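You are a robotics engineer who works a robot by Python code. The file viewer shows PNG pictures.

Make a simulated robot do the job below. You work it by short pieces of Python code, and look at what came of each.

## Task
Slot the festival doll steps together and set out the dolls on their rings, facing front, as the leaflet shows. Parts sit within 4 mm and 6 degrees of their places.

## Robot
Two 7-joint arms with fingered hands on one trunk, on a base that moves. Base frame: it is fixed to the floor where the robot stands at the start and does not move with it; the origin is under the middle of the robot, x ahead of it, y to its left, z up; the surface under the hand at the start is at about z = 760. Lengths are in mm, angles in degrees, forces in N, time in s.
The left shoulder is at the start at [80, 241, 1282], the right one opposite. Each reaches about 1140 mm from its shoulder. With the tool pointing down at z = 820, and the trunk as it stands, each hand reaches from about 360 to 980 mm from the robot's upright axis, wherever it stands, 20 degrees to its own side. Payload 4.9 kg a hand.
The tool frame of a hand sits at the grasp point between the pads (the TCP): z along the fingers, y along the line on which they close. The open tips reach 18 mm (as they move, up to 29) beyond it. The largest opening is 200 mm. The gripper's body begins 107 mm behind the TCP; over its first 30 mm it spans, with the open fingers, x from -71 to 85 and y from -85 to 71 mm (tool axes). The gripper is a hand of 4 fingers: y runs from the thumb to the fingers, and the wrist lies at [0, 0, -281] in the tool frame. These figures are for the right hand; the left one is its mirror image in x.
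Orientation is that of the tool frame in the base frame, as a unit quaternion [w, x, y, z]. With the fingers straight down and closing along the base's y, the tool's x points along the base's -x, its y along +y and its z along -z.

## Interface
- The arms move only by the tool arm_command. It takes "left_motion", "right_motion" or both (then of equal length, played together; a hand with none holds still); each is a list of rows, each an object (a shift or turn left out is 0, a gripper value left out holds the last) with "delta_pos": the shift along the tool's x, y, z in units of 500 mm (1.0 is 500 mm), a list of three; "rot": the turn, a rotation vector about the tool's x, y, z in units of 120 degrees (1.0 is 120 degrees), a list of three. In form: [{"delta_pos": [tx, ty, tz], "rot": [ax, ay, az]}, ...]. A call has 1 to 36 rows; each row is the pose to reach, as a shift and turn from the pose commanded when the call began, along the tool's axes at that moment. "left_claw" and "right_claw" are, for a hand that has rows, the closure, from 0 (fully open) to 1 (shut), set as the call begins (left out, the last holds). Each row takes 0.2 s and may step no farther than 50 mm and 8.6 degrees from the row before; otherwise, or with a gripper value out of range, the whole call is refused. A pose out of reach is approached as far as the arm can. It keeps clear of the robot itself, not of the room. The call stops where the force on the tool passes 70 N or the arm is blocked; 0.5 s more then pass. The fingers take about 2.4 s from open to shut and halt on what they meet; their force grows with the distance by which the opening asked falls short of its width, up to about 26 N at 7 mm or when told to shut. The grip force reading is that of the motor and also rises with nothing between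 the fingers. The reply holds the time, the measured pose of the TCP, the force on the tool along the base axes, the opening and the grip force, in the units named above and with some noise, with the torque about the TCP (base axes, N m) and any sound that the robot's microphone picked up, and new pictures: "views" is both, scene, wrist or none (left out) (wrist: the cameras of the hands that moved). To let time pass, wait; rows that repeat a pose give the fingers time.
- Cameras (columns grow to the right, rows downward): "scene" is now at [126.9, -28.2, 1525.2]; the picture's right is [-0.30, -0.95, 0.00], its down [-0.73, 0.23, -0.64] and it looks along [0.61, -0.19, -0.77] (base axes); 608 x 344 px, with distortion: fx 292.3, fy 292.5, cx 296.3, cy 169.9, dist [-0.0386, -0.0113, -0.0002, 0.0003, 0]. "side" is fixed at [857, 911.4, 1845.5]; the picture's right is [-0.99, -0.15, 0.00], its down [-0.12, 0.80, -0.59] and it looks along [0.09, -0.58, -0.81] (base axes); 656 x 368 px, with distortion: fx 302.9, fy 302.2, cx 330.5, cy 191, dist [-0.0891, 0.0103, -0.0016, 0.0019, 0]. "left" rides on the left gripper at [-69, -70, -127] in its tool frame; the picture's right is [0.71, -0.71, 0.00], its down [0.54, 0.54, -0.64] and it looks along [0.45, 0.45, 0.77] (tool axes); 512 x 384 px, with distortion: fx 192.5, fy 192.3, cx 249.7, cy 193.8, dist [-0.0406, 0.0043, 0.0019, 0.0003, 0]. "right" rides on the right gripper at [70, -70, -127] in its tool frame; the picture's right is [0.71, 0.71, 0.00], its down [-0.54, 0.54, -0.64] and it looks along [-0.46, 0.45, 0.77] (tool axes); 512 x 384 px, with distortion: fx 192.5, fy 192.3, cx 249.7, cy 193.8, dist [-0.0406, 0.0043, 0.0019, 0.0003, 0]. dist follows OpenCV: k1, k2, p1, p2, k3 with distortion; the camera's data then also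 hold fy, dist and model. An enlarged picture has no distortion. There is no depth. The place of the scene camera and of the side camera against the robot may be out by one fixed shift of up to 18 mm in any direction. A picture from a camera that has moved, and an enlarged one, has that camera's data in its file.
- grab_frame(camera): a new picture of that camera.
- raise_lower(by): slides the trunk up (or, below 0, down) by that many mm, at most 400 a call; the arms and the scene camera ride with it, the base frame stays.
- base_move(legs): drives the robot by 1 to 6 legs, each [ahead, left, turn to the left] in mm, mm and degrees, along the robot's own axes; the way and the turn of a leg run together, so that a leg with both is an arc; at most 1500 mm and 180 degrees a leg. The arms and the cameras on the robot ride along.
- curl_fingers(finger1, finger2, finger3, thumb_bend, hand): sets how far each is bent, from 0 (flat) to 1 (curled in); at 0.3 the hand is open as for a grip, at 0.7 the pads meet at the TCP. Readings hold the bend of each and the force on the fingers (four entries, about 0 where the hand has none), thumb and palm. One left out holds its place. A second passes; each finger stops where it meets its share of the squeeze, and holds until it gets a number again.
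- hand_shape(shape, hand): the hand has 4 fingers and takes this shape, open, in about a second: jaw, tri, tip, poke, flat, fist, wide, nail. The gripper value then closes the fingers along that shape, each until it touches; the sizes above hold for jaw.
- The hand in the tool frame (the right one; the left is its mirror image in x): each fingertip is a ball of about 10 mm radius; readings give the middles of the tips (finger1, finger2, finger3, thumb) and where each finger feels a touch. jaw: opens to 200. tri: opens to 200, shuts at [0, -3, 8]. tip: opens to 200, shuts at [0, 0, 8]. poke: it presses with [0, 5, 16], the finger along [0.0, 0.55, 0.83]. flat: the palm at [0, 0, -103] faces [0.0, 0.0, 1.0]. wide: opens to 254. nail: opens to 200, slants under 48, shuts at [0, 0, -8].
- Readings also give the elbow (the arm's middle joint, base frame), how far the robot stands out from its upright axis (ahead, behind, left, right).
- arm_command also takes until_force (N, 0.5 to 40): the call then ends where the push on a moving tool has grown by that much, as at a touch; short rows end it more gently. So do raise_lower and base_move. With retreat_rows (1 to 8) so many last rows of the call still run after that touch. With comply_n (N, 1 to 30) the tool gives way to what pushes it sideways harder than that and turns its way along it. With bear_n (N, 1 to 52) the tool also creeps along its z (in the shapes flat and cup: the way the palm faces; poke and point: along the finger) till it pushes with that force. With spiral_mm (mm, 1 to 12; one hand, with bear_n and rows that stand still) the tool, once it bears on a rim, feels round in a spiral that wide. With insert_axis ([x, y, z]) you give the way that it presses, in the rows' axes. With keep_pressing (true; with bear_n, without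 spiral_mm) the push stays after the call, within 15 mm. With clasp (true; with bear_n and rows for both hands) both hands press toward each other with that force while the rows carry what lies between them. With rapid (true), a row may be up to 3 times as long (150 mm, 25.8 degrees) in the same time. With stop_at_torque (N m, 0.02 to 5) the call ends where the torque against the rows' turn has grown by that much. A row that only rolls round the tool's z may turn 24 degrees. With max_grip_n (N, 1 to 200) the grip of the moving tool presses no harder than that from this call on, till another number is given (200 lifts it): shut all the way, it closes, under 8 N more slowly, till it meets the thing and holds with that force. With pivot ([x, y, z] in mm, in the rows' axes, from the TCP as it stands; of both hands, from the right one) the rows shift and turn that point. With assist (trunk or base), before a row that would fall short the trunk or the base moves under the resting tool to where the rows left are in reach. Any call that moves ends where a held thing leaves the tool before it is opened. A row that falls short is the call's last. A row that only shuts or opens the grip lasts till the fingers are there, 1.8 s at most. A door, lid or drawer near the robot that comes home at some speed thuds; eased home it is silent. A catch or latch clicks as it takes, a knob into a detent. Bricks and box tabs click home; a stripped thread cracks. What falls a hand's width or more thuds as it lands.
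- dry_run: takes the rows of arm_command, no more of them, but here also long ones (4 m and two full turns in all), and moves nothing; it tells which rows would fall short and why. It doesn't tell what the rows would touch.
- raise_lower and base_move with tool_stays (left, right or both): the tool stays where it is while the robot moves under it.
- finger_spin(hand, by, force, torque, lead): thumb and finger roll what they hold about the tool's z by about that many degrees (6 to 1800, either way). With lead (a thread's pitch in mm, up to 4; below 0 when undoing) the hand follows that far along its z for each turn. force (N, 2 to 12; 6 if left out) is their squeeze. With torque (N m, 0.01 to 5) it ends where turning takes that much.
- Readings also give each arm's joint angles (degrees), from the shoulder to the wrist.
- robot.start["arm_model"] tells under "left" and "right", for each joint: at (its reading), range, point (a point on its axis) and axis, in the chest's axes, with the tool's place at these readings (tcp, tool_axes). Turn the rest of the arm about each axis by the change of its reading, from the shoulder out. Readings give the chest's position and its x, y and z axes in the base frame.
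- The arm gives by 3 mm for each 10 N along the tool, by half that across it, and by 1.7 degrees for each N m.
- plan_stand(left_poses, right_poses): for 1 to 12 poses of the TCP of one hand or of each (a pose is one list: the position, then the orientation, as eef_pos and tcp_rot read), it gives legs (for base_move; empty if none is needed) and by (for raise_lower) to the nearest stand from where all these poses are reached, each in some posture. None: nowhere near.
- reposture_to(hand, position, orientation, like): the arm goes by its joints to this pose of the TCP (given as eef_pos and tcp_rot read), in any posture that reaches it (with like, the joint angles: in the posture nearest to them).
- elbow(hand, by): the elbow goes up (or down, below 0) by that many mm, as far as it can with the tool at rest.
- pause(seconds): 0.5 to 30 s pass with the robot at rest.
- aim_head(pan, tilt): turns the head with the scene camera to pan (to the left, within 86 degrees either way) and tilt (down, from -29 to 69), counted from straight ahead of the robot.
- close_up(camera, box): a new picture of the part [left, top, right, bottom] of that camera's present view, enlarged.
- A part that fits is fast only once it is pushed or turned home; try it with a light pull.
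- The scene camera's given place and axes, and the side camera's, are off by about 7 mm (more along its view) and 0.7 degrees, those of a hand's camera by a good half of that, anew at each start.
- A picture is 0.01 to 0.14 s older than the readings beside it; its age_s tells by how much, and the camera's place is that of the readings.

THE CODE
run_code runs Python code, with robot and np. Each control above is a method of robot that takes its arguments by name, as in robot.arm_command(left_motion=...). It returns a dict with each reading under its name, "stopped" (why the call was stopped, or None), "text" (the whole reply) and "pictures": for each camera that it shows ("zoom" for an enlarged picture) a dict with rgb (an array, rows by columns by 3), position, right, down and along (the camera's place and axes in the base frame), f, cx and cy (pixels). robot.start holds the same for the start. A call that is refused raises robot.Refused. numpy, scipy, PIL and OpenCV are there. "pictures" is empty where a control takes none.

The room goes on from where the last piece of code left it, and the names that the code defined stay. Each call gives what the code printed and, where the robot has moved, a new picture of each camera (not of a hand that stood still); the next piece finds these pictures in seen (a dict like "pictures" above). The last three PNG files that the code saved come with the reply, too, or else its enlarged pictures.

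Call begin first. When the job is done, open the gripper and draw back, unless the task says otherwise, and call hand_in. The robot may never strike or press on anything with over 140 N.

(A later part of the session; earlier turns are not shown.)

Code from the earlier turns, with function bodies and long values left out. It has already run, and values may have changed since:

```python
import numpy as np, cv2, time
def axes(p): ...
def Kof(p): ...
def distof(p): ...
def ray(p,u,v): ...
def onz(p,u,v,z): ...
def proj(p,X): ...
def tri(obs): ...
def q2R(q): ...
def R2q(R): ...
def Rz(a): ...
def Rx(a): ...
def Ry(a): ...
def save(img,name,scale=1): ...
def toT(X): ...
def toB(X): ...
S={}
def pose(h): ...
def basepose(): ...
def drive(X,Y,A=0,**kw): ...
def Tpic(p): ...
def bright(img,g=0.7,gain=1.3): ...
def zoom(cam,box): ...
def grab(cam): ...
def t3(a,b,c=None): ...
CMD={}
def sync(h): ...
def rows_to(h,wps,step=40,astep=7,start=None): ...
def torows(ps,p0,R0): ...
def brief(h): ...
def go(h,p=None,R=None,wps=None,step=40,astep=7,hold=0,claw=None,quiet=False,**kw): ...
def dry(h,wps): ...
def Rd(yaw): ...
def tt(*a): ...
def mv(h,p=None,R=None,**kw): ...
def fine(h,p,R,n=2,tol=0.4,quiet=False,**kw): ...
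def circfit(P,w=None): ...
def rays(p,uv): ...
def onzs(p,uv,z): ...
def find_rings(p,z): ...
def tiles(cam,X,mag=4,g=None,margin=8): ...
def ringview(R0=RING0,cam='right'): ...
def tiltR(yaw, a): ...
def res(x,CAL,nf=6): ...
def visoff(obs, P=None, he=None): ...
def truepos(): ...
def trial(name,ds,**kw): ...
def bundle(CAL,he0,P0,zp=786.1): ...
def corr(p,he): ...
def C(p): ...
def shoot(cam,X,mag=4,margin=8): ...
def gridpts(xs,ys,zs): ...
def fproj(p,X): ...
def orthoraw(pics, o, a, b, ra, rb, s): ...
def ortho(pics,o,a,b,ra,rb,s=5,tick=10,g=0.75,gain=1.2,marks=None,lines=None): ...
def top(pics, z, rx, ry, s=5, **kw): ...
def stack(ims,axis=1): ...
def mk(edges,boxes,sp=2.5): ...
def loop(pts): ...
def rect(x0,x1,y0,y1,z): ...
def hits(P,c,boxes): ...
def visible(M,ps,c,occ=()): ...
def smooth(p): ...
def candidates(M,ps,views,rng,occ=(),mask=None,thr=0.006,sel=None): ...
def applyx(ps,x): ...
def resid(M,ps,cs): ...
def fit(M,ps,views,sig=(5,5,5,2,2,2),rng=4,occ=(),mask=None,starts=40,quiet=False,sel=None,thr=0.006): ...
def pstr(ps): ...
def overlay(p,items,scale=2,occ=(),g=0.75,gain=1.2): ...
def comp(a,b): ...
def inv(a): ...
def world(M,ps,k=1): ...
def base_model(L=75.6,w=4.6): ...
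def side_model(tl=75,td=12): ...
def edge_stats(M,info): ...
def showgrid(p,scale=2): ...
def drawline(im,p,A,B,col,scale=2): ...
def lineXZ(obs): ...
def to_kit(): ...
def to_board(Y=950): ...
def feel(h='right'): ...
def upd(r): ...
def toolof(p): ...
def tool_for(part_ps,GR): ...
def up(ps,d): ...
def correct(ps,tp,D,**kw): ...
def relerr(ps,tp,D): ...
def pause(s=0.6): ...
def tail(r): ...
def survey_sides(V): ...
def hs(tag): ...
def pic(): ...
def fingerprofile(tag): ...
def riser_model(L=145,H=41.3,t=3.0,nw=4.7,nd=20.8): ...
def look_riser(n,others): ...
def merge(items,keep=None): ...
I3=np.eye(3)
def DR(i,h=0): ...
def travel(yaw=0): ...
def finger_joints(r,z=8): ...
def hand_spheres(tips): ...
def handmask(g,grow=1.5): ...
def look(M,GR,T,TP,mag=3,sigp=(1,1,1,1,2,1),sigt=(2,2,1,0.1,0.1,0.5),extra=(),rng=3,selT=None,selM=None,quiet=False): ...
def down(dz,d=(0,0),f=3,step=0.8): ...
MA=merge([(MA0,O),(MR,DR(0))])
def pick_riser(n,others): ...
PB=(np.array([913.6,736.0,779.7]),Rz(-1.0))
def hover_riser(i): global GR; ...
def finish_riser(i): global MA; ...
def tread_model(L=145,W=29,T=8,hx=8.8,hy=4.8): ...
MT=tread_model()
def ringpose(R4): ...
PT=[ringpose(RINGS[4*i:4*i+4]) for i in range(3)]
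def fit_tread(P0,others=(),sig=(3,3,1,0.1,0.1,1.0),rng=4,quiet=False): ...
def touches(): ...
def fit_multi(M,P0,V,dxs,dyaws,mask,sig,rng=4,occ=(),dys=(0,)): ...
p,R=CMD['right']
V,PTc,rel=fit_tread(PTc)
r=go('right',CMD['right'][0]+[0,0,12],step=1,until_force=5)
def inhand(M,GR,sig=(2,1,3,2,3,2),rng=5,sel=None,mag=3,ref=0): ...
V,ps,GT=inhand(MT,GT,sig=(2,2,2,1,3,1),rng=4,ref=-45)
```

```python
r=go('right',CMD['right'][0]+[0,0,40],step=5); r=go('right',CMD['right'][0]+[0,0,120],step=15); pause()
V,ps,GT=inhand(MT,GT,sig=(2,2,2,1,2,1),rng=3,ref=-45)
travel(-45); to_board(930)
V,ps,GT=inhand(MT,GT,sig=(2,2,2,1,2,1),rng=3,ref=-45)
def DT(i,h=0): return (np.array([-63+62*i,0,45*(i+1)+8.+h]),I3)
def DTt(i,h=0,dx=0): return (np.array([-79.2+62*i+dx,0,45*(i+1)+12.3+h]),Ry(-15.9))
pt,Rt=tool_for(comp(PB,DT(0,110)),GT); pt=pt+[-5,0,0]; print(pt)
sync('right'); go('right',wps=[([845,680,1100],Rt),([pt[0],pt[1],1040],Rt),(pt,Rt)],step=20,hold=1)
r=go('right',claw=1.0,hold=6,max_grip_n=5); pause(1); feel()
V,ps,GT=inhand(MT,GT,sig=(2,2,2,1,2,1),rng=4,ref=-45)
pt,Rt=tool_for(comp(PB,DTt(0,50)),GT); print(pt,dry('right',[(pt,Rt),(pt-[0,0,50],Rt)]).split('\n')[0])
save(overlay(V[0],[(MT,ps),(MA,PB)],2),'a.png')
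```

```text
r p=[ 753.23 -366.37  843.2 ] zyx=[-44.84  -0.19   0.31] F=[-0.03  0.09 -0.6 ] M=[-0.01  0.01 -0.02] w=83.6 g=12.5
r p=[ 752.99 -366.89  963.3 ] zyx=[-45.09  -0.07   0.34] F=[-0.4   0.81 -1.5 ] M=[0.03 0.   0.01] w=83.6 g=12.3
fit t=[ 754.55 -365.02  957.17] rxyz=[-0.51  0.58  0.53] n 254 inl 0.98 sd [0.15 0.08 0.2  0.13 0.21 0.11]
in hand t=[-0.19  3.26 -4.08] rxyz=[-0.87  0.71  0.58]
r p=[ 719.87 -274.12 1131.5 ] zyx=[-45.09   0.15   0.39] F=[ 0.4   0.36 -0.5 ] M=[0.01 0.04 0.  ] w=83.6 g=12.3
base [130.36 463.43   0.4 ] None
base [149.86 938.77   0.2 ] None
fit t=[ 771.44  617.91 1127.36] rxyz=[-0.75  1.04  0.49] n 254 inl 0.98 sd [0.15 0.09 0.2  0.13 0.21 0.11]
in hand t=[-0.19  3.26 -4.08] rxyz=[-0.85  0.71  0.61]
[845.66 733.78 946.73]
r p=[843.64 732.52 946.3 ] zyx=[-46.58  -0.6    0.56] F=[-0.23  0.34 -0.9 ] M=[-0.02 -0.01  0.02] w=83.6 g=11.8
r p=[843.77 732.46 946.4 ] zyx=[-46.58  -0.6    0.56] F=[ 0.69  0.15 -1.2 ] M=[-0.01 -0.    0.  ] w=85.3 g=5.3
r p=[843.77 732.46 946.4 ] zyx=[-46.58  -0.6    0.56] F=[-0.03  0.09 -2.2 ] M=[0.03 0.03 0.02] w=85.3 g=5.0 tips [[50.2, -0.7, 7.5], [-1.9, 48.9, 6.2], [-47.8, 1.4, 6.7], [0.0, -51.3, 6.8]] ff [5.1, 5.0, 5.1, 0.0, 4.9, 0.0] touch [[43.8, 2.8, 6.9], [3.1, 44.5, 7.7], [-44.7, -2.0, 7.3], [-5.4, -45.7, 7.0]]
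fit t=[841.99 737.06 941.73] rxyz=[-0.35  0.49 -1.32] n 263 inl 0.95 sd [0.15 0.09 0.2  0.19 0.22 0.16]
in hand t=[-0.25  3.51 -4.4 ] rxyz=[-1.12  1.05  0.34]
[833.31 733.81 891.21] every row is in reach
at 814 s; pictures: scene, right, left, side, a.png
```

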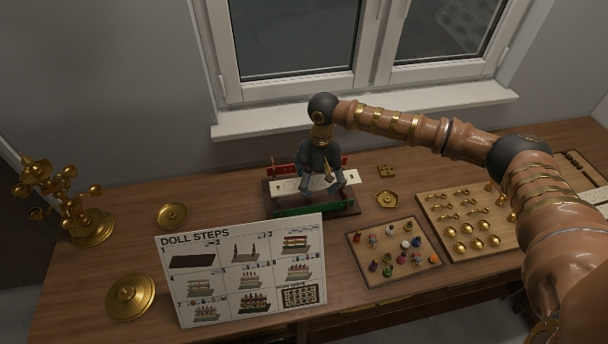

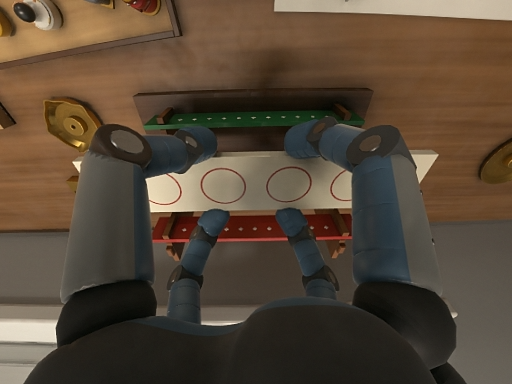

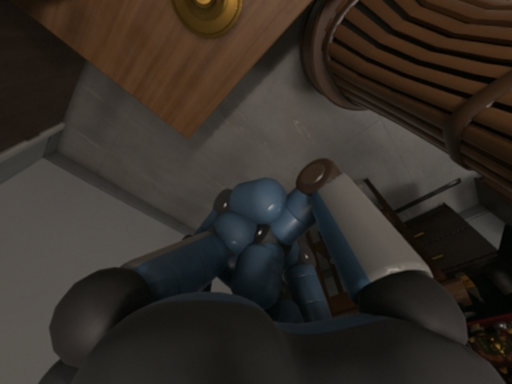

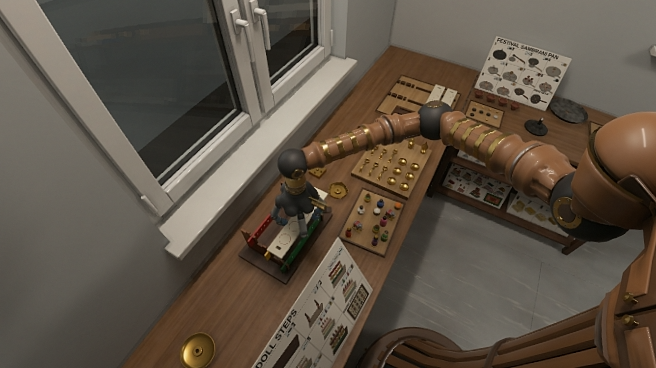

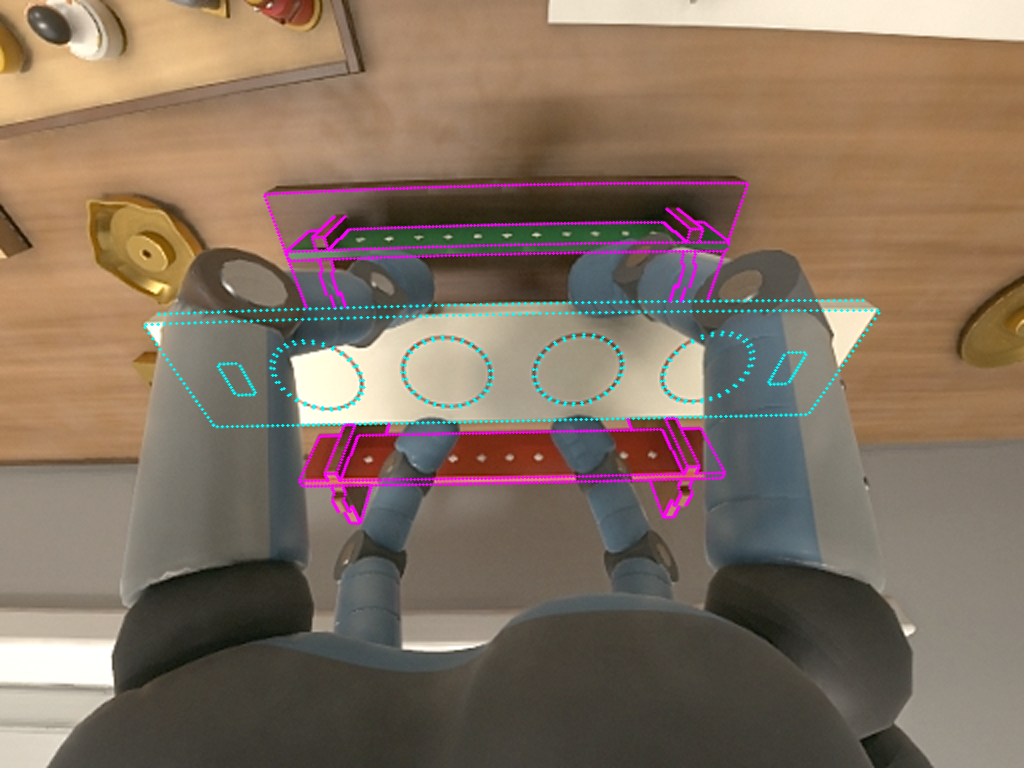

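```python
go('right',pt,Rt,step=8,astep=3,hold=1); print(toT(S['right_elbow']))
STP=(1,1,1,0.5,1,0.5)
V,ps,tp,GT,tl=look(MT,GT,MA,PB,sigp=STP); print('err',*relerr(ps,tp,DTt(0,50)))
for h in (20,7):
    correct(ps,tp,DTt(0,h),step=3,until_force=4)
    V,ps,tp,GT,tl=look(MT,GT,MA,PB,sigp=STP); e,a=relerr(ps,tp,DTt(0,h)); print('err',e,a)
feel(); save(overlay(V[0],[(MT,ps),(MA,tp)],2),'a.png')
sg=grab('scene'); uv=proj(sg,[840,735,850])[0]
save(bright(zoom('scene',[uv[0]-55,uv[1]-31,uv[0]+55,uv[1]+31])['rgb']),'b.png',2)
```

```text
r p=[834.41 732.14 892.  ] zyx=[-46.07 -16.67   0.63] F=[-0.03 -1.08 -2.2 ] M=[-0.05  0.02  0.  ] w=85.5 g=5.4
[ 502.68  403.88 1228.8 ]
fit t=[834.43 735.6  887.75] rxyz=[ -0.4  -15.73  -1.01] n 252 inl 0.97 sd [0.19 0.09 0.15 0.14 0.22 0.2 ]
fit t=[913.53 734.94 781.79] rxyz=[ 0.   -0.03 -1.07] n 892 inl 0.70 sd [0.08 0.06 0.05 0.04 0.06 0.04]
err [-0.22 -0.82 -1.3 ] [-0.24  0.2   0.09]
fit t=[833.5  737.22 857.24] rxyz=[ -0.1  -16.05  -0.99] n 262 inl 0.95 sd [0.19 0.08 0.15 0.13 0.21 0.18]
fit t=[913.32 735.66 779.38] rxyz=[ 0.01 -0.04 -1.09] n 698 inl 0.75 sd [0.09 0.08 0.04 0.04 0.05 0.05]
err [-0.4   0.05  0.75] [ 0.06 -0.11  0.09]
fit t=[834.43 737.2  846.74] rxyz=[ -0.08 -16.26  -1.15] n 262 inl 0.95 sd [0.2  0.09 0.15 0.13 0.22 0.18]
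fit t=[912.95 735.44 781.91] rxyz=[ 0.02 -0.05 -1.1 ] n 553 inl 0.69 sd [0.12 0.09 0.06 0.04 0.07 0.04]
err [0.87 0.27 0.39] [ 0.05 -0.31 -0.06]
r p=[834.56 733.79 849.1 ] zyx=[-46.07 -17.12   1.  ] F=[-0.23  0.34 -1.2 ] M=[-0.02 -0.01  0.01] w=85.5 g=4.5 tips [[50.2, -0.7, 7.5], [-1.9, 48.9, 6.2], [-47.8, 1.4, 6.7], [0.0, -51.3, 6.8]] ff [5.2, 5.0, 5.0, 0.0, 5.1, 0.1] touch [[44.3, 3.5, 7.5], [2.9, 43.7, 6.8], [-43.3, -2.0, 6.5], [-5.1, -46.3, 7.1]]
at 821 s; pictures: scene, right, side, a.png, b.png
```

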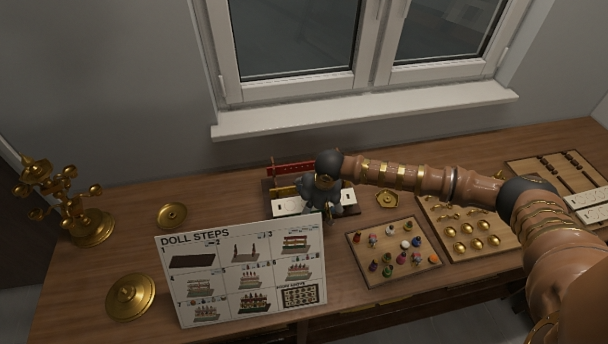

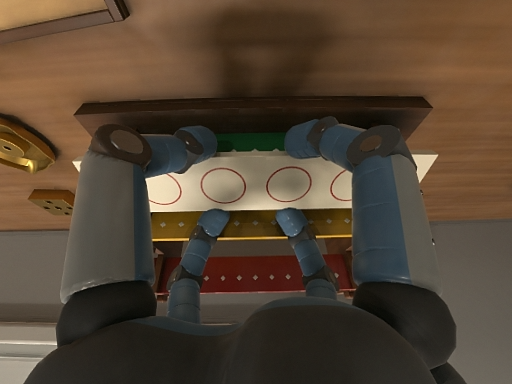

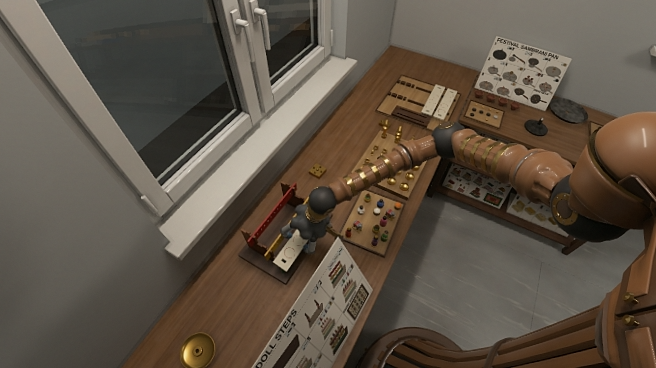

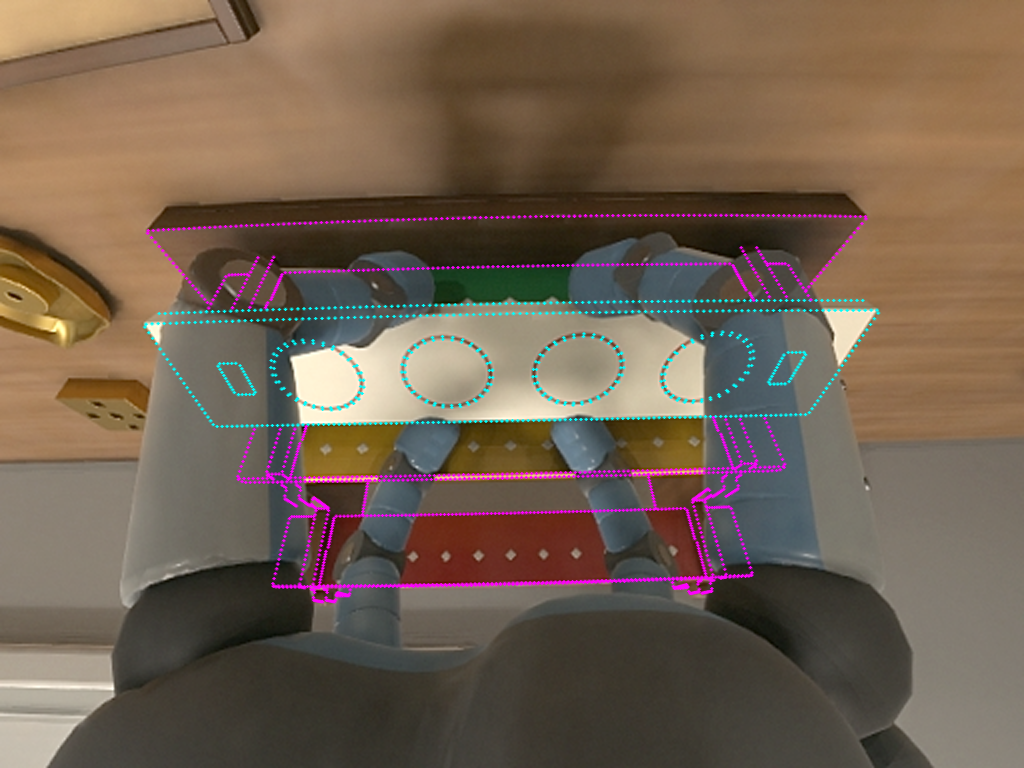

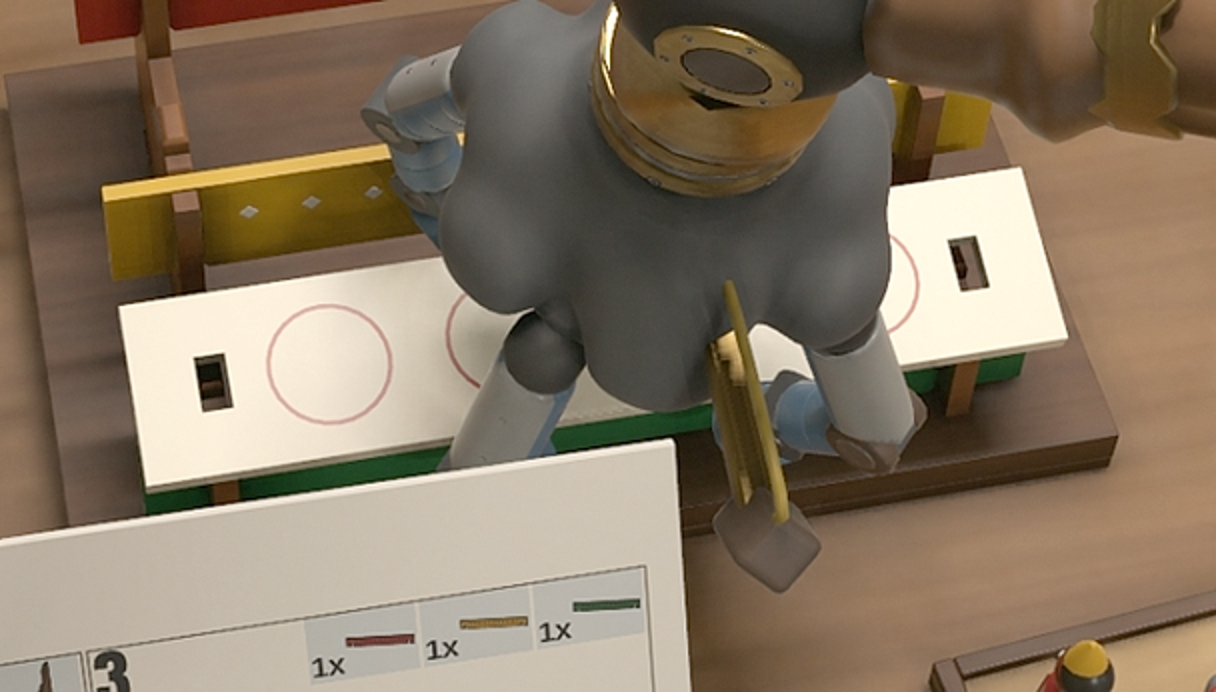

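```python
r=down(9.5,d=(0,-e[1]),f=3,step=0.5); feel()
V,ps,tp,GT,tl=look(MT,GT,MA,PB,sigp=STP); e,a=relerr(ps,tp,DTt(0,0)); print('err',e,a)
save(V[0]['rgb'],'a.png')
```

```text
STOPPED: stopped in row 20 (right hand): the force on the tool changed by as much as was asked; the commanded pose now lies on the row's line, as far along as the tool got
r p=[833.05 734.73 841.8 ] zyx=[-46.09 -17.09   0.89] F=[-0.31  0.85  0.1 ] M=[0.03 0.01 0.03] w=85.7 g=5.9
r p=[833.05 734.73 841.8 ] zyx=[-46.09 -17.09   0.89] F=[-0.31  0.85  0.1 ] M=[0.03 0.01 0.03] w=85.7 g=5.9 tips [[50.2, -0.7, 7.5], [-2.0, 49.7, 7.0], [-47.8, 1.4, 6.7], [0.0, -51.3, 6.8]] ff [5.3, 5.1, 5.1, 0.0, 5.2, 0.0] touch [[45.4, 4.0, 7.1], [2.6, 44.1, 6.6], [-43.7, -2.0, 6.7], [-4.9, -45.6, 6.6]]
fit t=[832.69 737.19 837.94] rxyz=[ -0.04 -16.29  -1.17] n 260 inl 0.95 sd [0.19 0.09 0.15 0.13 0.21 0.18]
fit t=[912.7  734.63 780.46] rxyz=[ 0.06  0.04 -0.92] n 447 inl 0.71 sd [0.12 0.13 0.06 0.05 0.07 0.06]
err [-0.81  1.34  0.36] [-0.   -0.43 -0.25]
at 826 s; pictures: scene, right, side, a.png
```

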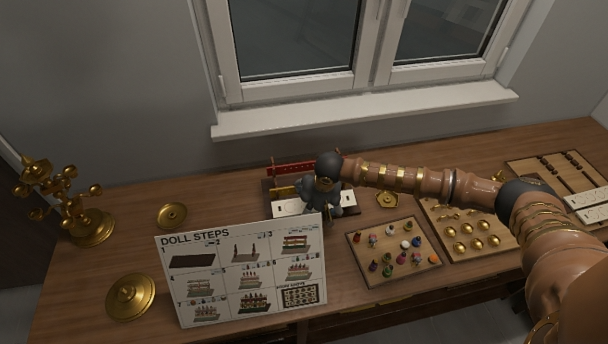

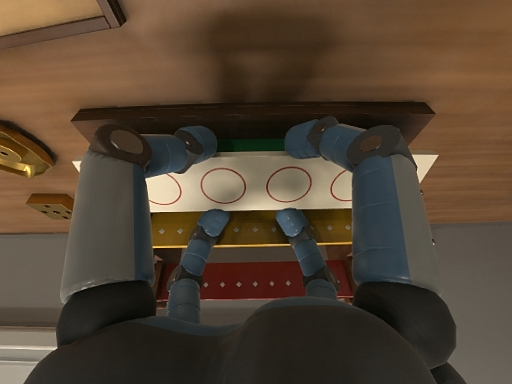

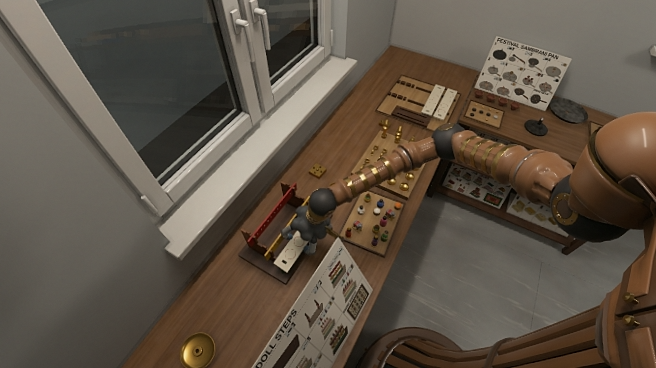

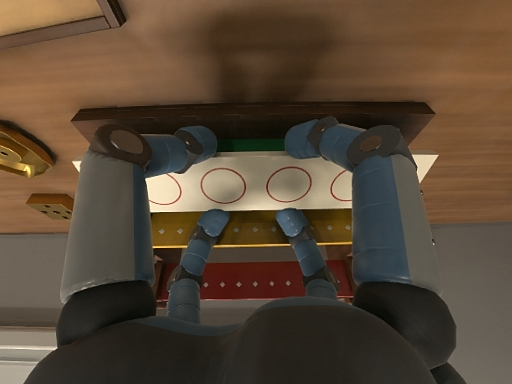

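```python
sync('right')
for k in range(3):
    go('right',CMD['right'][0]+[1.0-e[0],-e[1],0.3*(1.0-e[0])+(0.3-e[2])*0.5],step=0.6,hold=1); 
    V,ps,tp,GT,tl=look(MT,GT,MA,PB,sigp=STP,quiet=True); e,a=relerr(ps,tp,DTt(0,0)); print('err',e,a)
    if abs(e[1])<0.5: break
r=go('right',claw=0.525,hold=4); pause(1); feel(); print(touches())
V,ps,tp,GT,tl=look(MT,GT,MA,PB,sigp=(2,2,1,0.5,2,0.5),rng=4); e,a=relerr(ps,tp,DTt(0,0)); print('err',e,a)
pause(2)
V,ps,tp,GT,tl=look(MT,GT,MA,PB,sigp=(2,2,1,0.5,2,0.5),rng=4); e,a=relerr(ps,tp,DTt(0,0)); print('err',e,a); feel()
save(overlay(V[0],[(MT,ps),(MA,tp)],2),'a.png')
```

```text
r p=[834.64 732.11 843.5 ] zyx=[-46.07 -17.12   1.  ] F=[ 0.09  0.03 -0.2 ] M=[ 0.01  0.   -0.03] w=85.7 g=4.9
err [ 2.19 -2.49 -0.15] [ 0.   -0.36 -0.1 ]
r p=[833.18 735.52 842.3 ] zyx=[-46.07 -17.12   1.  ] F=[ 0.55  0.84 -1.4 ] M=[-0.03 -0.04  0.01] w=85.7 g=4.5
err [0.19 0.27 0.62] [ 0.05 -0.3  -0.05]
r p=[833.15 735.62 842.7 ] zyx=[-46.07 -17.12   1.  ] F=[-0.52  0.56 -0.1 ] M=[ 0.02 -0.02 -0.01] w=94.8 g=0.0
r p=[833.18 735.52 842.7 ] zyx=[-46.09 -17.09   0.89] F=[-0.06  1.04  0.2 ] M=[-0.04 -0.   -0.02] w=94.8 g=0.0 tips [[57.3, 0.0, 7.8], [0.6, 57.0, 7.9], [-57.3, -0.2, 7.7], [0.4, -56.6, 8.2]] ff [0.0, 0.0, 0.0, 0.0, 0.1, 0.0] touch None
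[]
fit t=[835.24 736.68 837.55] rxyz=[ -0.02 -16.37  -0.92] n 285 inl 0.97 sd [0.19 0.09 0.15 0.13 0.21 0.2 ]
fit t=[914.39 735.23 780.27] rxyz=[ 0.12  0.06 -1.  ] n 480 inl 0.77 sd [0.12 0.13 0.06 0.06 0.07 0.05]
err [-0.04  0.18 -0.1 ] [ 0.01 -0.53  0.09]
fit t=[835.31 736.62 837.49] rxyz=[  0.01 -16.42  -0.87] n 285 inl 0.98 sd [0.18 0.09 0.15 0.13 0.21 0.2 ]
fit t=[914.43 735.28 780.39] rxyz=[ 0.1  -0.04 -1.01] n 480 inl 0.76 sd [0.12 0.12 0.06 0.05 0.07 0.05]
err [ 0.07  0.04 -0.17] [ 0.08 -0.48  0.13]
r p=[833.15 735.62 842.7 ] zyx=[-46.07 -17.12   1.  ] F=[-1.48 -0.33  0.  ] M=[-0.   -0.02  0.02] w=94.8 g=0.1 tips [[57.3, 0.0, 7.8], [0.6, 57.0, 7.9], [-57.3, -0.2, 7.7], [0.4, -56.6, 8.2]] ff [0.0, 0.0, 0.0, 0.0, 0.0, 0.0] touch None
at 834 s; pictures: scene, right, side, a.png
```

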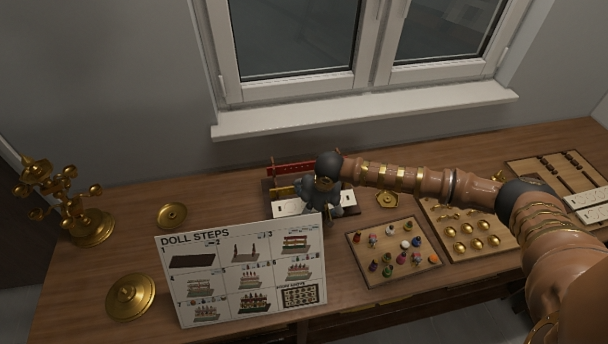

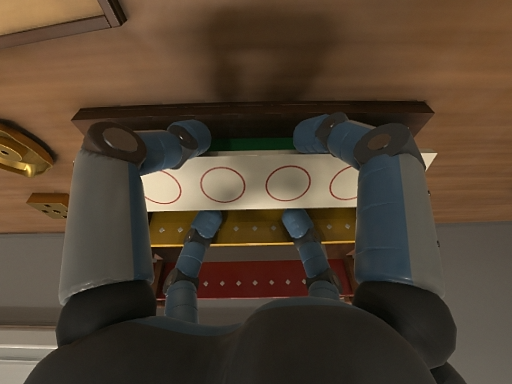

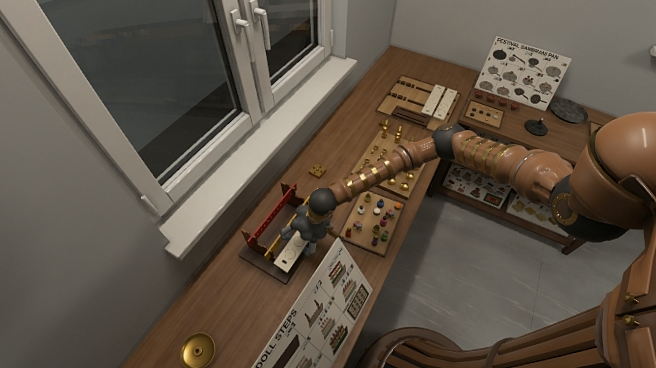

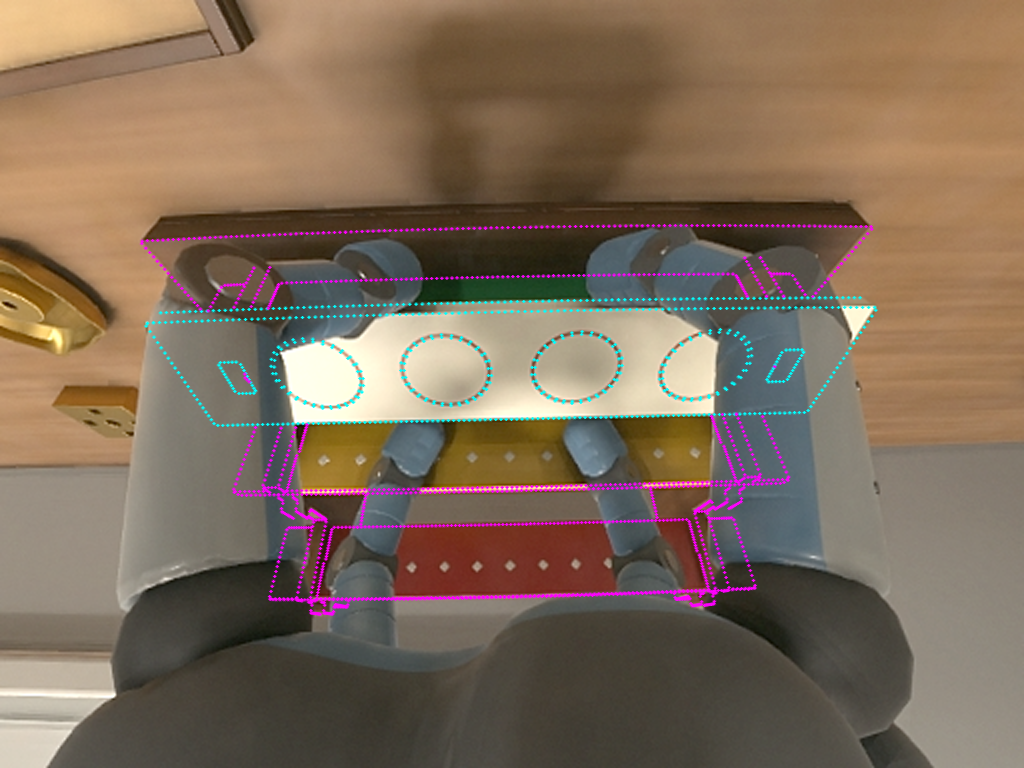

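```python
go('right',claw=0.505,hold=2); print(touches())
p,R=CMD['right']
r=go('right',p-R[:,2]*22,step=1.5,until_force=4); r=go('right',CMD['right'][0]-R[:,2]*25+[0,0,15],step=6)
def look_placed(M,D,T,sig=(3,2,2,0.7,4,0.7),rng=4,quiet=False):
    g=C(grab('right')); mk_=handmask(g); ps=comp(PB,D)
    X=np.r_[world(M,ps,3),world(T,PB,6)]; uv=np.round(fproj(g,X)).astype(int)
    X=X[~mk_['right'][np.clip(uv[:,1],0,383),np.clip(uv[:,0],0,511)]]; X=X[::max(1,len(X)//150)]
    V=[g]+[C(t) for t in tiles('right',X,mag=3,g=g)]
    tp,_=fit(T,PB,[V],sig=(2,2,1.5,0.1,0.1,0.5),rng=3.5,occ=[(M,ps)],mask=mk_,quiet=quiet)
    ps,info=fit(M,comp(tp,D),[V],sig=sig,rng=rng,occ=[(T,tp)],mask=mk_,quiet=quiet)
    rel=comp(inv(tp),ps); print('part in board frame',pstr(rel),'inl %.2f'%info['inl'])
    return V,rel,tp,comp(inv(tp),toolof(g))
# upright hand, narrower, above the push start
def inB(p,yaw=-45,tilt=0): return PB[0]+PB[1]@np.array(p,float), PB[1]@Ry(-tilt)@Rd(yaw)
go('right',*inB([-95,0,125]),step=8,astep=3,claw=0.78,hold=3)
V,rel,tp,tb=look_placed(MT,DTt(0),MA); save(overlay(V[0],[(MT,comp(tp,rel)),(MA,tp)],2),'a.png'); print(S['right_fingertips'])
```

```text
r p=[833.15 735.62 842.7 ] zyx=[-46.07 -17.12   1.  ] F=[ 0.06 -1.04 -0.7 ] M=[-0.   -0.02 -0.01] w=98.6 g=0.1
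[]
r p=[828.19 735.2  864.4 ] zyx=[-46.07 -17.12   1.  ] F=[-0.32  0.31 -0.1 ] M=[-0.03  0.01 -0.01] w=98.7 g=0.0
r p=[819.65 734.11 902.3 ] zyx=[-46.07 -17.12   1.  ] F=[-0.54 -1.15 -0.2 ] M=[ 0.01 -0.02  0.01] w=98.7 g=0.2
r p=[818.3  736.07 905.3 ] zyx=[-46.33  -0.03   0.11] F=[ 0.17 -0.47  0.1 ] M=[ 0.   -0.01  0.01] w=43.1 g=0.2
fit t=[912.52 736.2  780.62] rxyz=[ 0.06  0.05 -1.02] n 587 inl 0.76 sd [0.08 0.1  0.07 0.06 0.05 0.04]
fit t=[833.25 738.19 837.54] rxyz=[ -0.21 -16.27  -0.94] n 321 inl 0.83 sd [0.17 0.12 0.36 0.23 0.47 0.11]
part in board frame t=[-79.35   0.65  56.86] rxyz=[ -0.12 -16.32   0.07] inl 0.83
[[30.9, 0.1, 8.4], [0.1, 31.3, 7.7], [-32.0, -0.3, 7.3], [-0.4, -31.4, 7.5]]
at 844 s; pictures: scene, right, side, a.png
```

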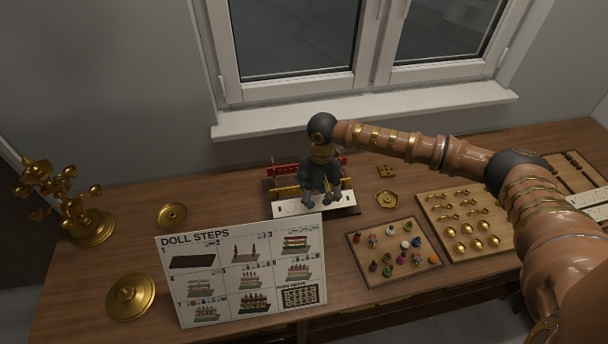

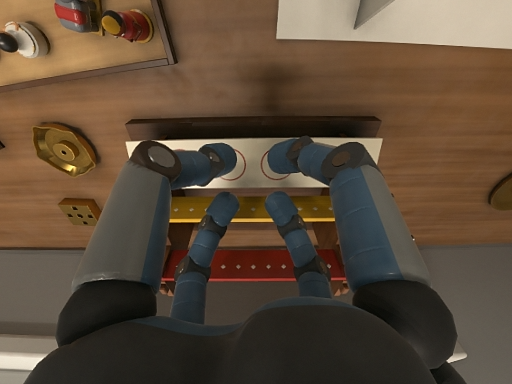

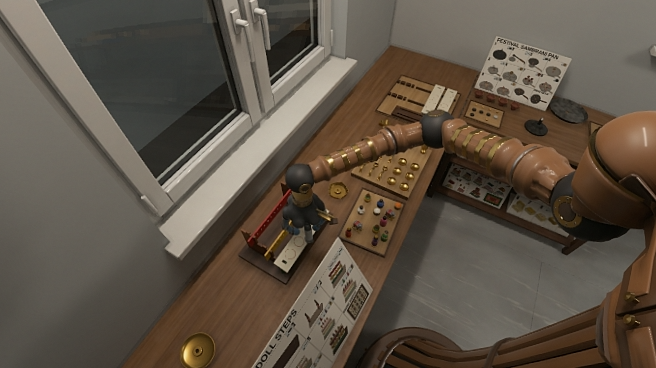

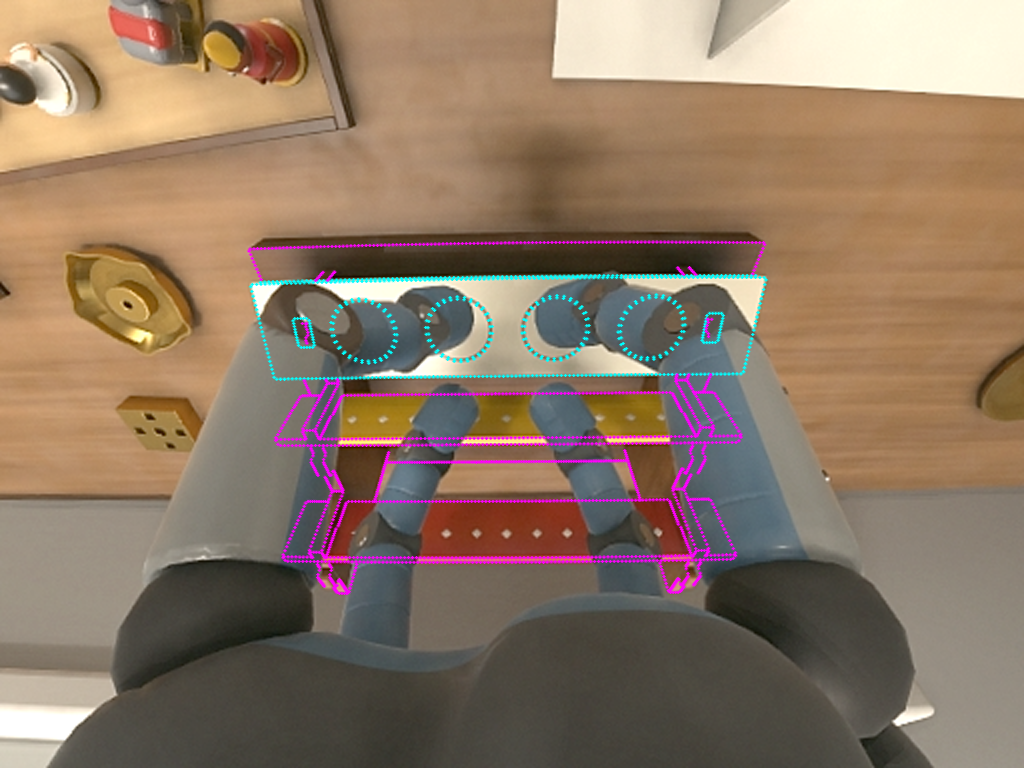

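```python
go('right',*inB([-95,0,135],45),step=10,astep=6)
fine('right',*inB([-148,0,100],45),n=1,step=10)
r=go('right',*inB([-148,0,56],45),step=3,until_force=4); assert not r['stopped']
fine('right',*inB([-148,0,55.5],45),n=1); feel()
r=go('right',CMD['right'][0]+PB[1]@[12,0,0],step=0.6,until_force=3.5); pause(); feel(); print(touches())
V,rel,tp,tb=look_placed(MT,DTt(0,1,7),MA,sig=(4,2,2,0.7,4,1),rng=6); print('tool',tb[0]); save(overlay(V[0],[(MT,comp(tp,rel)),(MA,tp)],2),'a.png')
```

```text
r p=[818.36 736.19 915.6 ] zyx=[43.77 -0.04  0.16] F=[-0.23  0.34  0.1 ] M=[0.02 0.02 0.03] w=43.1 g=0.1
r p=[764.88 740.14 879.8 ] zyx=[43.9   0.13 -0.22] F=[0.26 0.73 0.6 ] M=[ 0.01 -0.02 -0.03] w=43.1 g=0.1
r p=[765.19 740.47 837.  ] zyx=[43.9   0.19 -0.12] F=[ 1.2  -0.95  0.4 ] M=[-0.02 -0.02  0.  ] w=43.1 g=0.1
r p=[765.19 738.13 834.1 ] zyx=[43.77 -0.39  0.24] F=[0.49 0.71 0.2 ] M=[0. 0. 0.] w=43.1 g=0.1
r p=[765.19 738.13 834.1 ] zyx=[43.77 -0.39  0.24] F=[0.49 0.71 0.2 ] M=[0. 0. 0.] w=43.1 g=0.1 tips [[30.9, 0.1, 8.4], [0.1, 31.3, 7.7], [-32.0, -0.3, 7.3], [-0.4, -31.4, 7.5]] ff [0.0, 0.0, 0.0, 0.0, 0.0, 0.0] touch None
STOPPED: stopped in row 18 (right hand): the force on the tool changed by as much as was asked; the commanded pose now lies on the row's line, as far along as the tool got
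r p=[774.91 738.04 835.9 ] zyx=[43.9  -0.49  0.3 ] F=[-1.82  0.61  3.5 ] M=[ 0.08 -0.01  0.11] w=42.7 g=0.1
r p=[774.91 738.04 835.9 ] zyx=[43.9  -0.49  0.3 ] F=[-1.91 -0.59  2.1 ] M=[ 0.04 -0.04  0.06] w=42.8 g=0.1 tips [[30.9, 0.1, 8.4], [0.1, 31.3, 7.7], [-32.0, -0.3, 7.3], [-0.4, -31.4, 7.5]] ff [0.0, 0.0, 3.1, 0.0, 0.0, 0.0] touch [None, None, [-46.6, -5.9, 5.9], None]
[None, None, [812.6, 766.1, 830.5], None]
fit t=[912.84 734.7  780.16] rxyz=[ 0.01  0.17 -0.97] n 381 inl 0.69 sd [0.08 0.1  0.07 0.05 0.03 0.04]
fit t=[837.42 735.27 838.43] rxyz=[  0.04 -14.99  -1.73] n 293 inl 0.98 sd [0.07 0.08 0.13 0.1  0.39 0.05]
part in board frame t=[-75.6   -0.69  58.05] rxyz=[  0.16 -15.16  -0.76] inl 0.98
tool [-139.68    0.6    55.4 ]
at 861 s; pictures: scene, right, side, a.png
```

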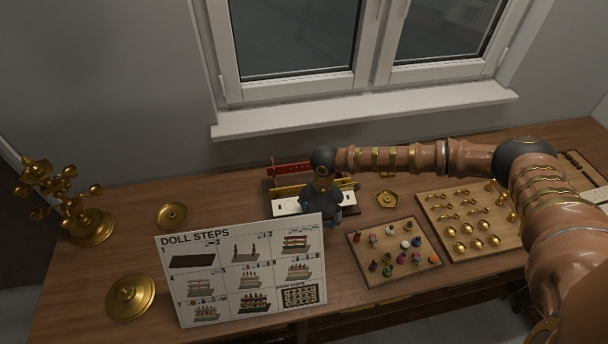

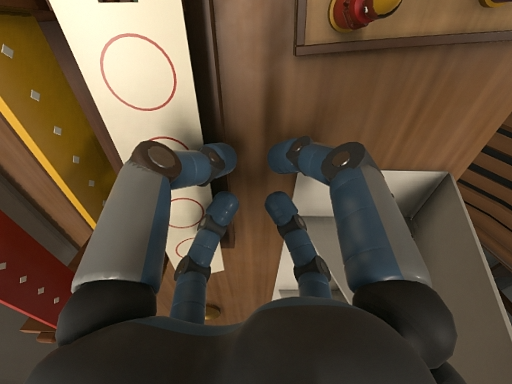

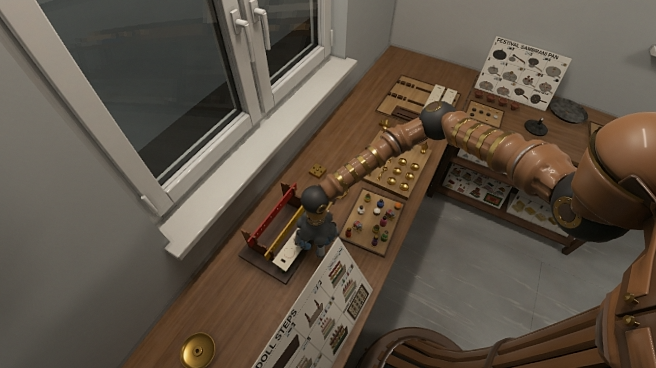

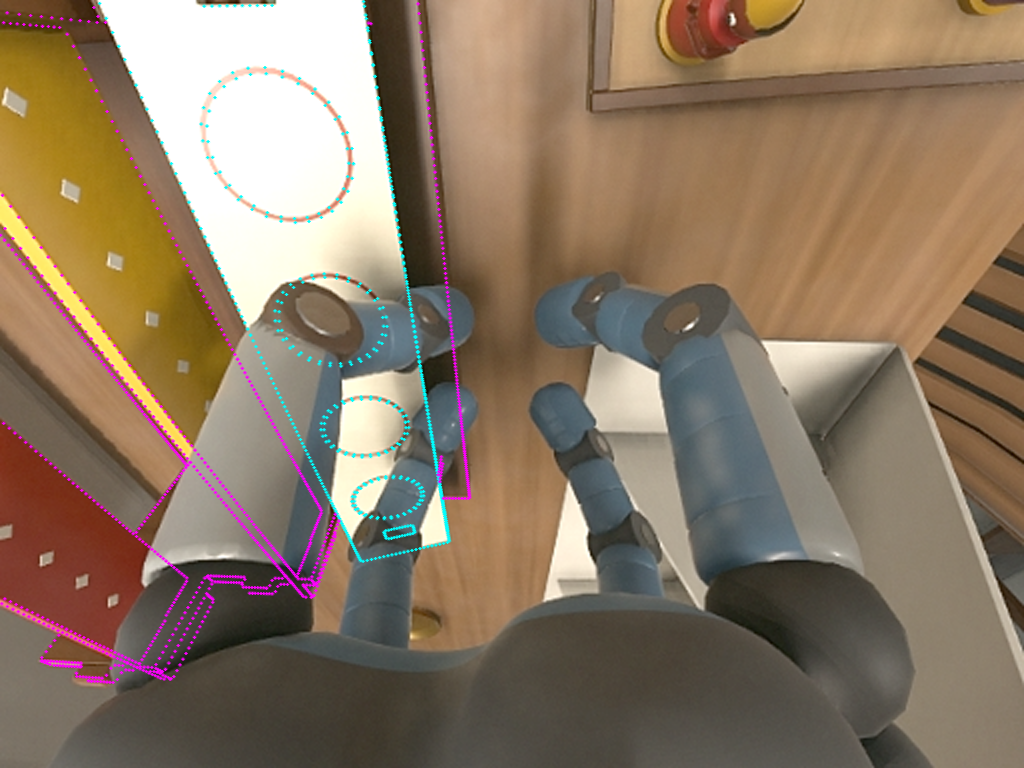

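```python
sync('right'); p,R=CMD['right']
go('right',p+[-2.5,0,-1.5],Rz(1.5)@R,step=1,hold=1)
r=go('right',CMD['right'][0]+PB[1]@[6.5,0,2.8],step=0.6,until_force=3.5); pause(); feel(); print(touches())
V,rel,tp,tb=look_placed(MT,(rel[0]+[4,0,0.5],Ry(-13)),MA,sig=(4,2,2,0.7,4,1),rng=6); print('tool',tb[0]); save(overlay(V[0],[(MT,comp(tp,rel)),(MA,tp)],2),'a.png')
```

```text
r p=[773.43 737.72 833.6 ] zyx=[45.29 -0.2   0.54] F=[-1.58 -0.04  0.6 ] M=[ 0.02 -0.06 -0.01] w=42.8 g=0.1
r p=[778.84 737.77 834.9 ] zyx=[45.29 -0.04  0.57] F=[0.38 0.14 0.5 ] M=[-0.02  0.    0.03] w=43.2 g=0.1
r p=[778.8  737.86 835.  ] zyx=[45.29 -0.04  0.57] F=[-1.5  -0.55  0.  ] M=[ 0.01 -0.04 -0.03] w=42.4 g=0.1 tips [[30.9, 0.1, 8.4], [0.1, 31.3, 7.7], [-31.9, -0.3, 7.6], [-0.4, -31.4, 7.5]] ff [0.0, 0.0, 0.8, 0.1, 0.1, 0.1] touch [None, None, [-48.9, -5.4, 3.9], None]
[None, None, [817.0, 768.9, 831.4], None]
fit t=[912.14 736.51 781.71] rxyz=[-0.02  0.19 -1.21] n 370 inl 0.76 sd [0.09 0.14 0.07 0.05 0.03 0.06]
fit t=[843.6  736.93 838.97] rxyz=[  0.13 -12.    -1.1 ] n 288 inl 0.89 sd [0.08 0.08 0.13 0.1  0.38 0.05]
part in board frame t=[-68.71  -1.04  57.04] rxyz=[  0.28 -12.19   0.1 ] inl 0.89
tool [-134.54   -0.18   53.87]
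at 866 s; pictures: scene, right, side, a.png
```

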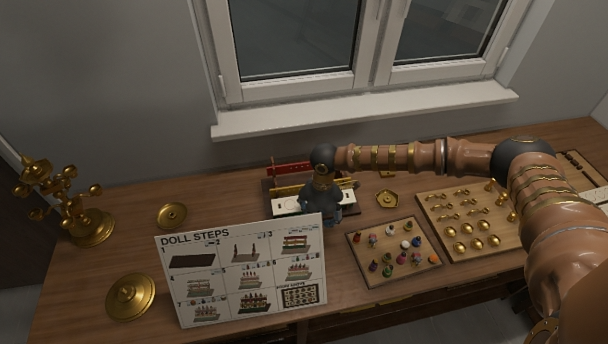

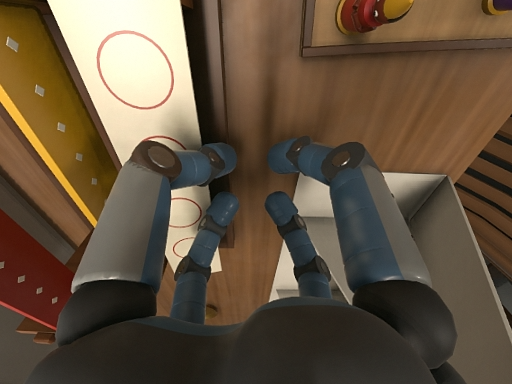

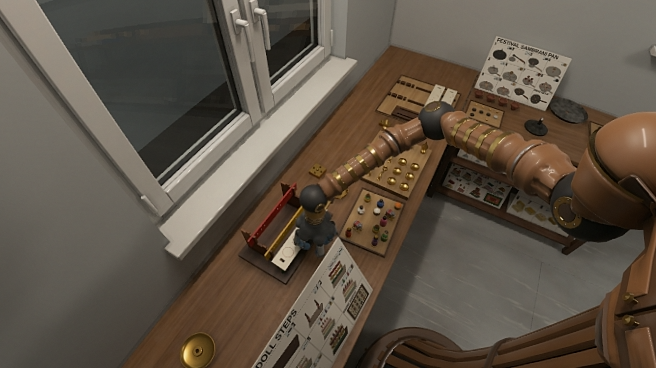

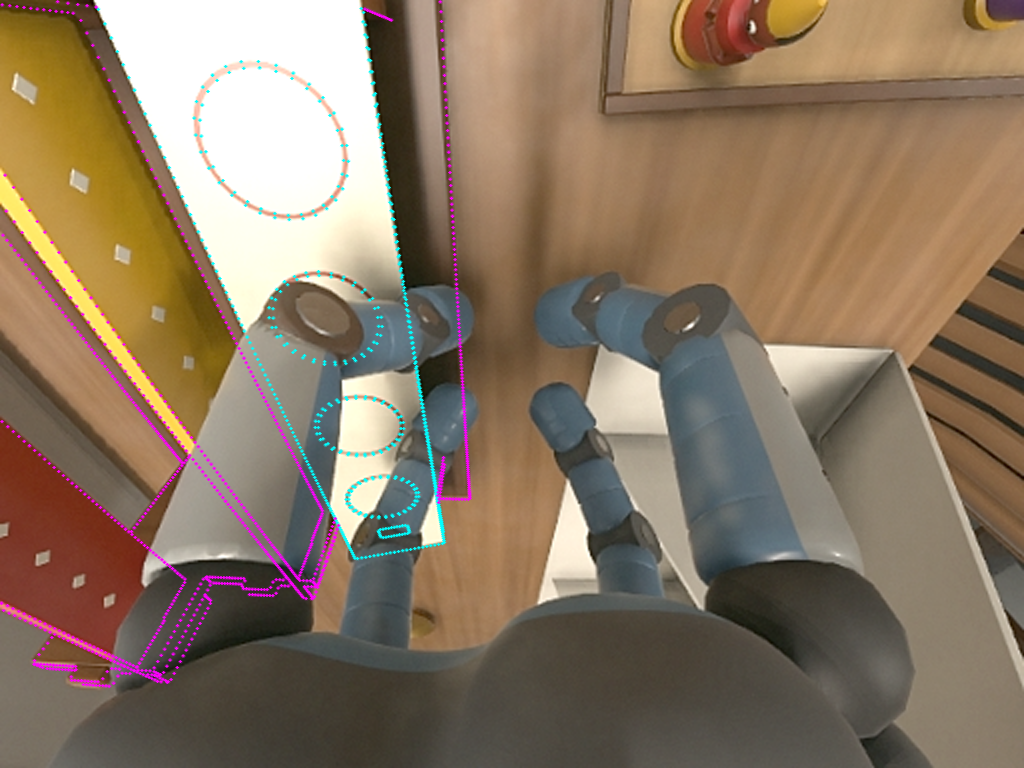

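```python
r=go('right',CMD['right'][0]+PB[1]@[4.5,0,2.2],step=0.5,until_force=3.5); tail(r); pause(); feel(); print(touches())
def placed_multi(M,Ds,T,sig=(2,2,1.5,0.7,3,1),rng=4):
    V,rel,tp,tb=look_placed(M,Ds[0],T,sig=sig,rng=rng,quiet=True); best=None; mk_=handmask(V[0])
    for D in Ds:
        ps,info=fit(M,comp(tp,D),[V],sig=sig,rng=rng,occ=[(T,tp)],mask=mk_,quiet=True,starts=15)
        if best is None or info['inl']>best[1]: best=(ps,info['inl'])
    rel=comp(inv(tp),best[0]); print('BEST',pstr(rel),'inl %.2f'%best[1],'tool',tb[0]); return V,rel,tp,tb
V,rel,tp,tb=placed_multi(MT,[DT(0),(np.array([-65,0,56.5]),Ry(-10)),(np.array([-64,0,55]),Ry(-5))],MA); save(overlay(V[0],[(MT,comp(tp,rel)),(MA,tp)],2),'a.png')
```

```text
r p=[782.45 737.49 838.8 ] zyx=[45.29 -0.1   0.47] F=[-1.5  -0.55  0.8 ] M=[-0.01  0.01  0.01] w=43.0 g=0.1
r p=[782.55 737.52 838.8 ] zyx=[45.29 -0.1   0.47] F=[-1.5   0.31  0.5 ] M=[ 0.04 -0.04  0.04] w=43.0 g=0.0 tips [[30.9, 0.1, 8.4], [0.1, 31.3, 7.7], [-31.9, -0.3, 7.6], [-0.4, -31.4, 7.5]] ff [0.0, 0.1, 1.2, 0.1, 0.0, 0.0] touch [None, None, [-47.0, -5.8, 4.5], None]
[None, None, [819.7, 766.9, 834.6], None]
part in board frame t=[-64.63  -0.85  53.45] rxyz=[-0.08  0.8  -0.29] inl 0.32
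BEST t=[-66.86  -0.32  58.62] rxyz=[  0.17 -11.07  -0.11] inl 0.89 tool [-131.67   -0.08   57.54]
at 869 s; pictures: scene, right, side, a.png
```

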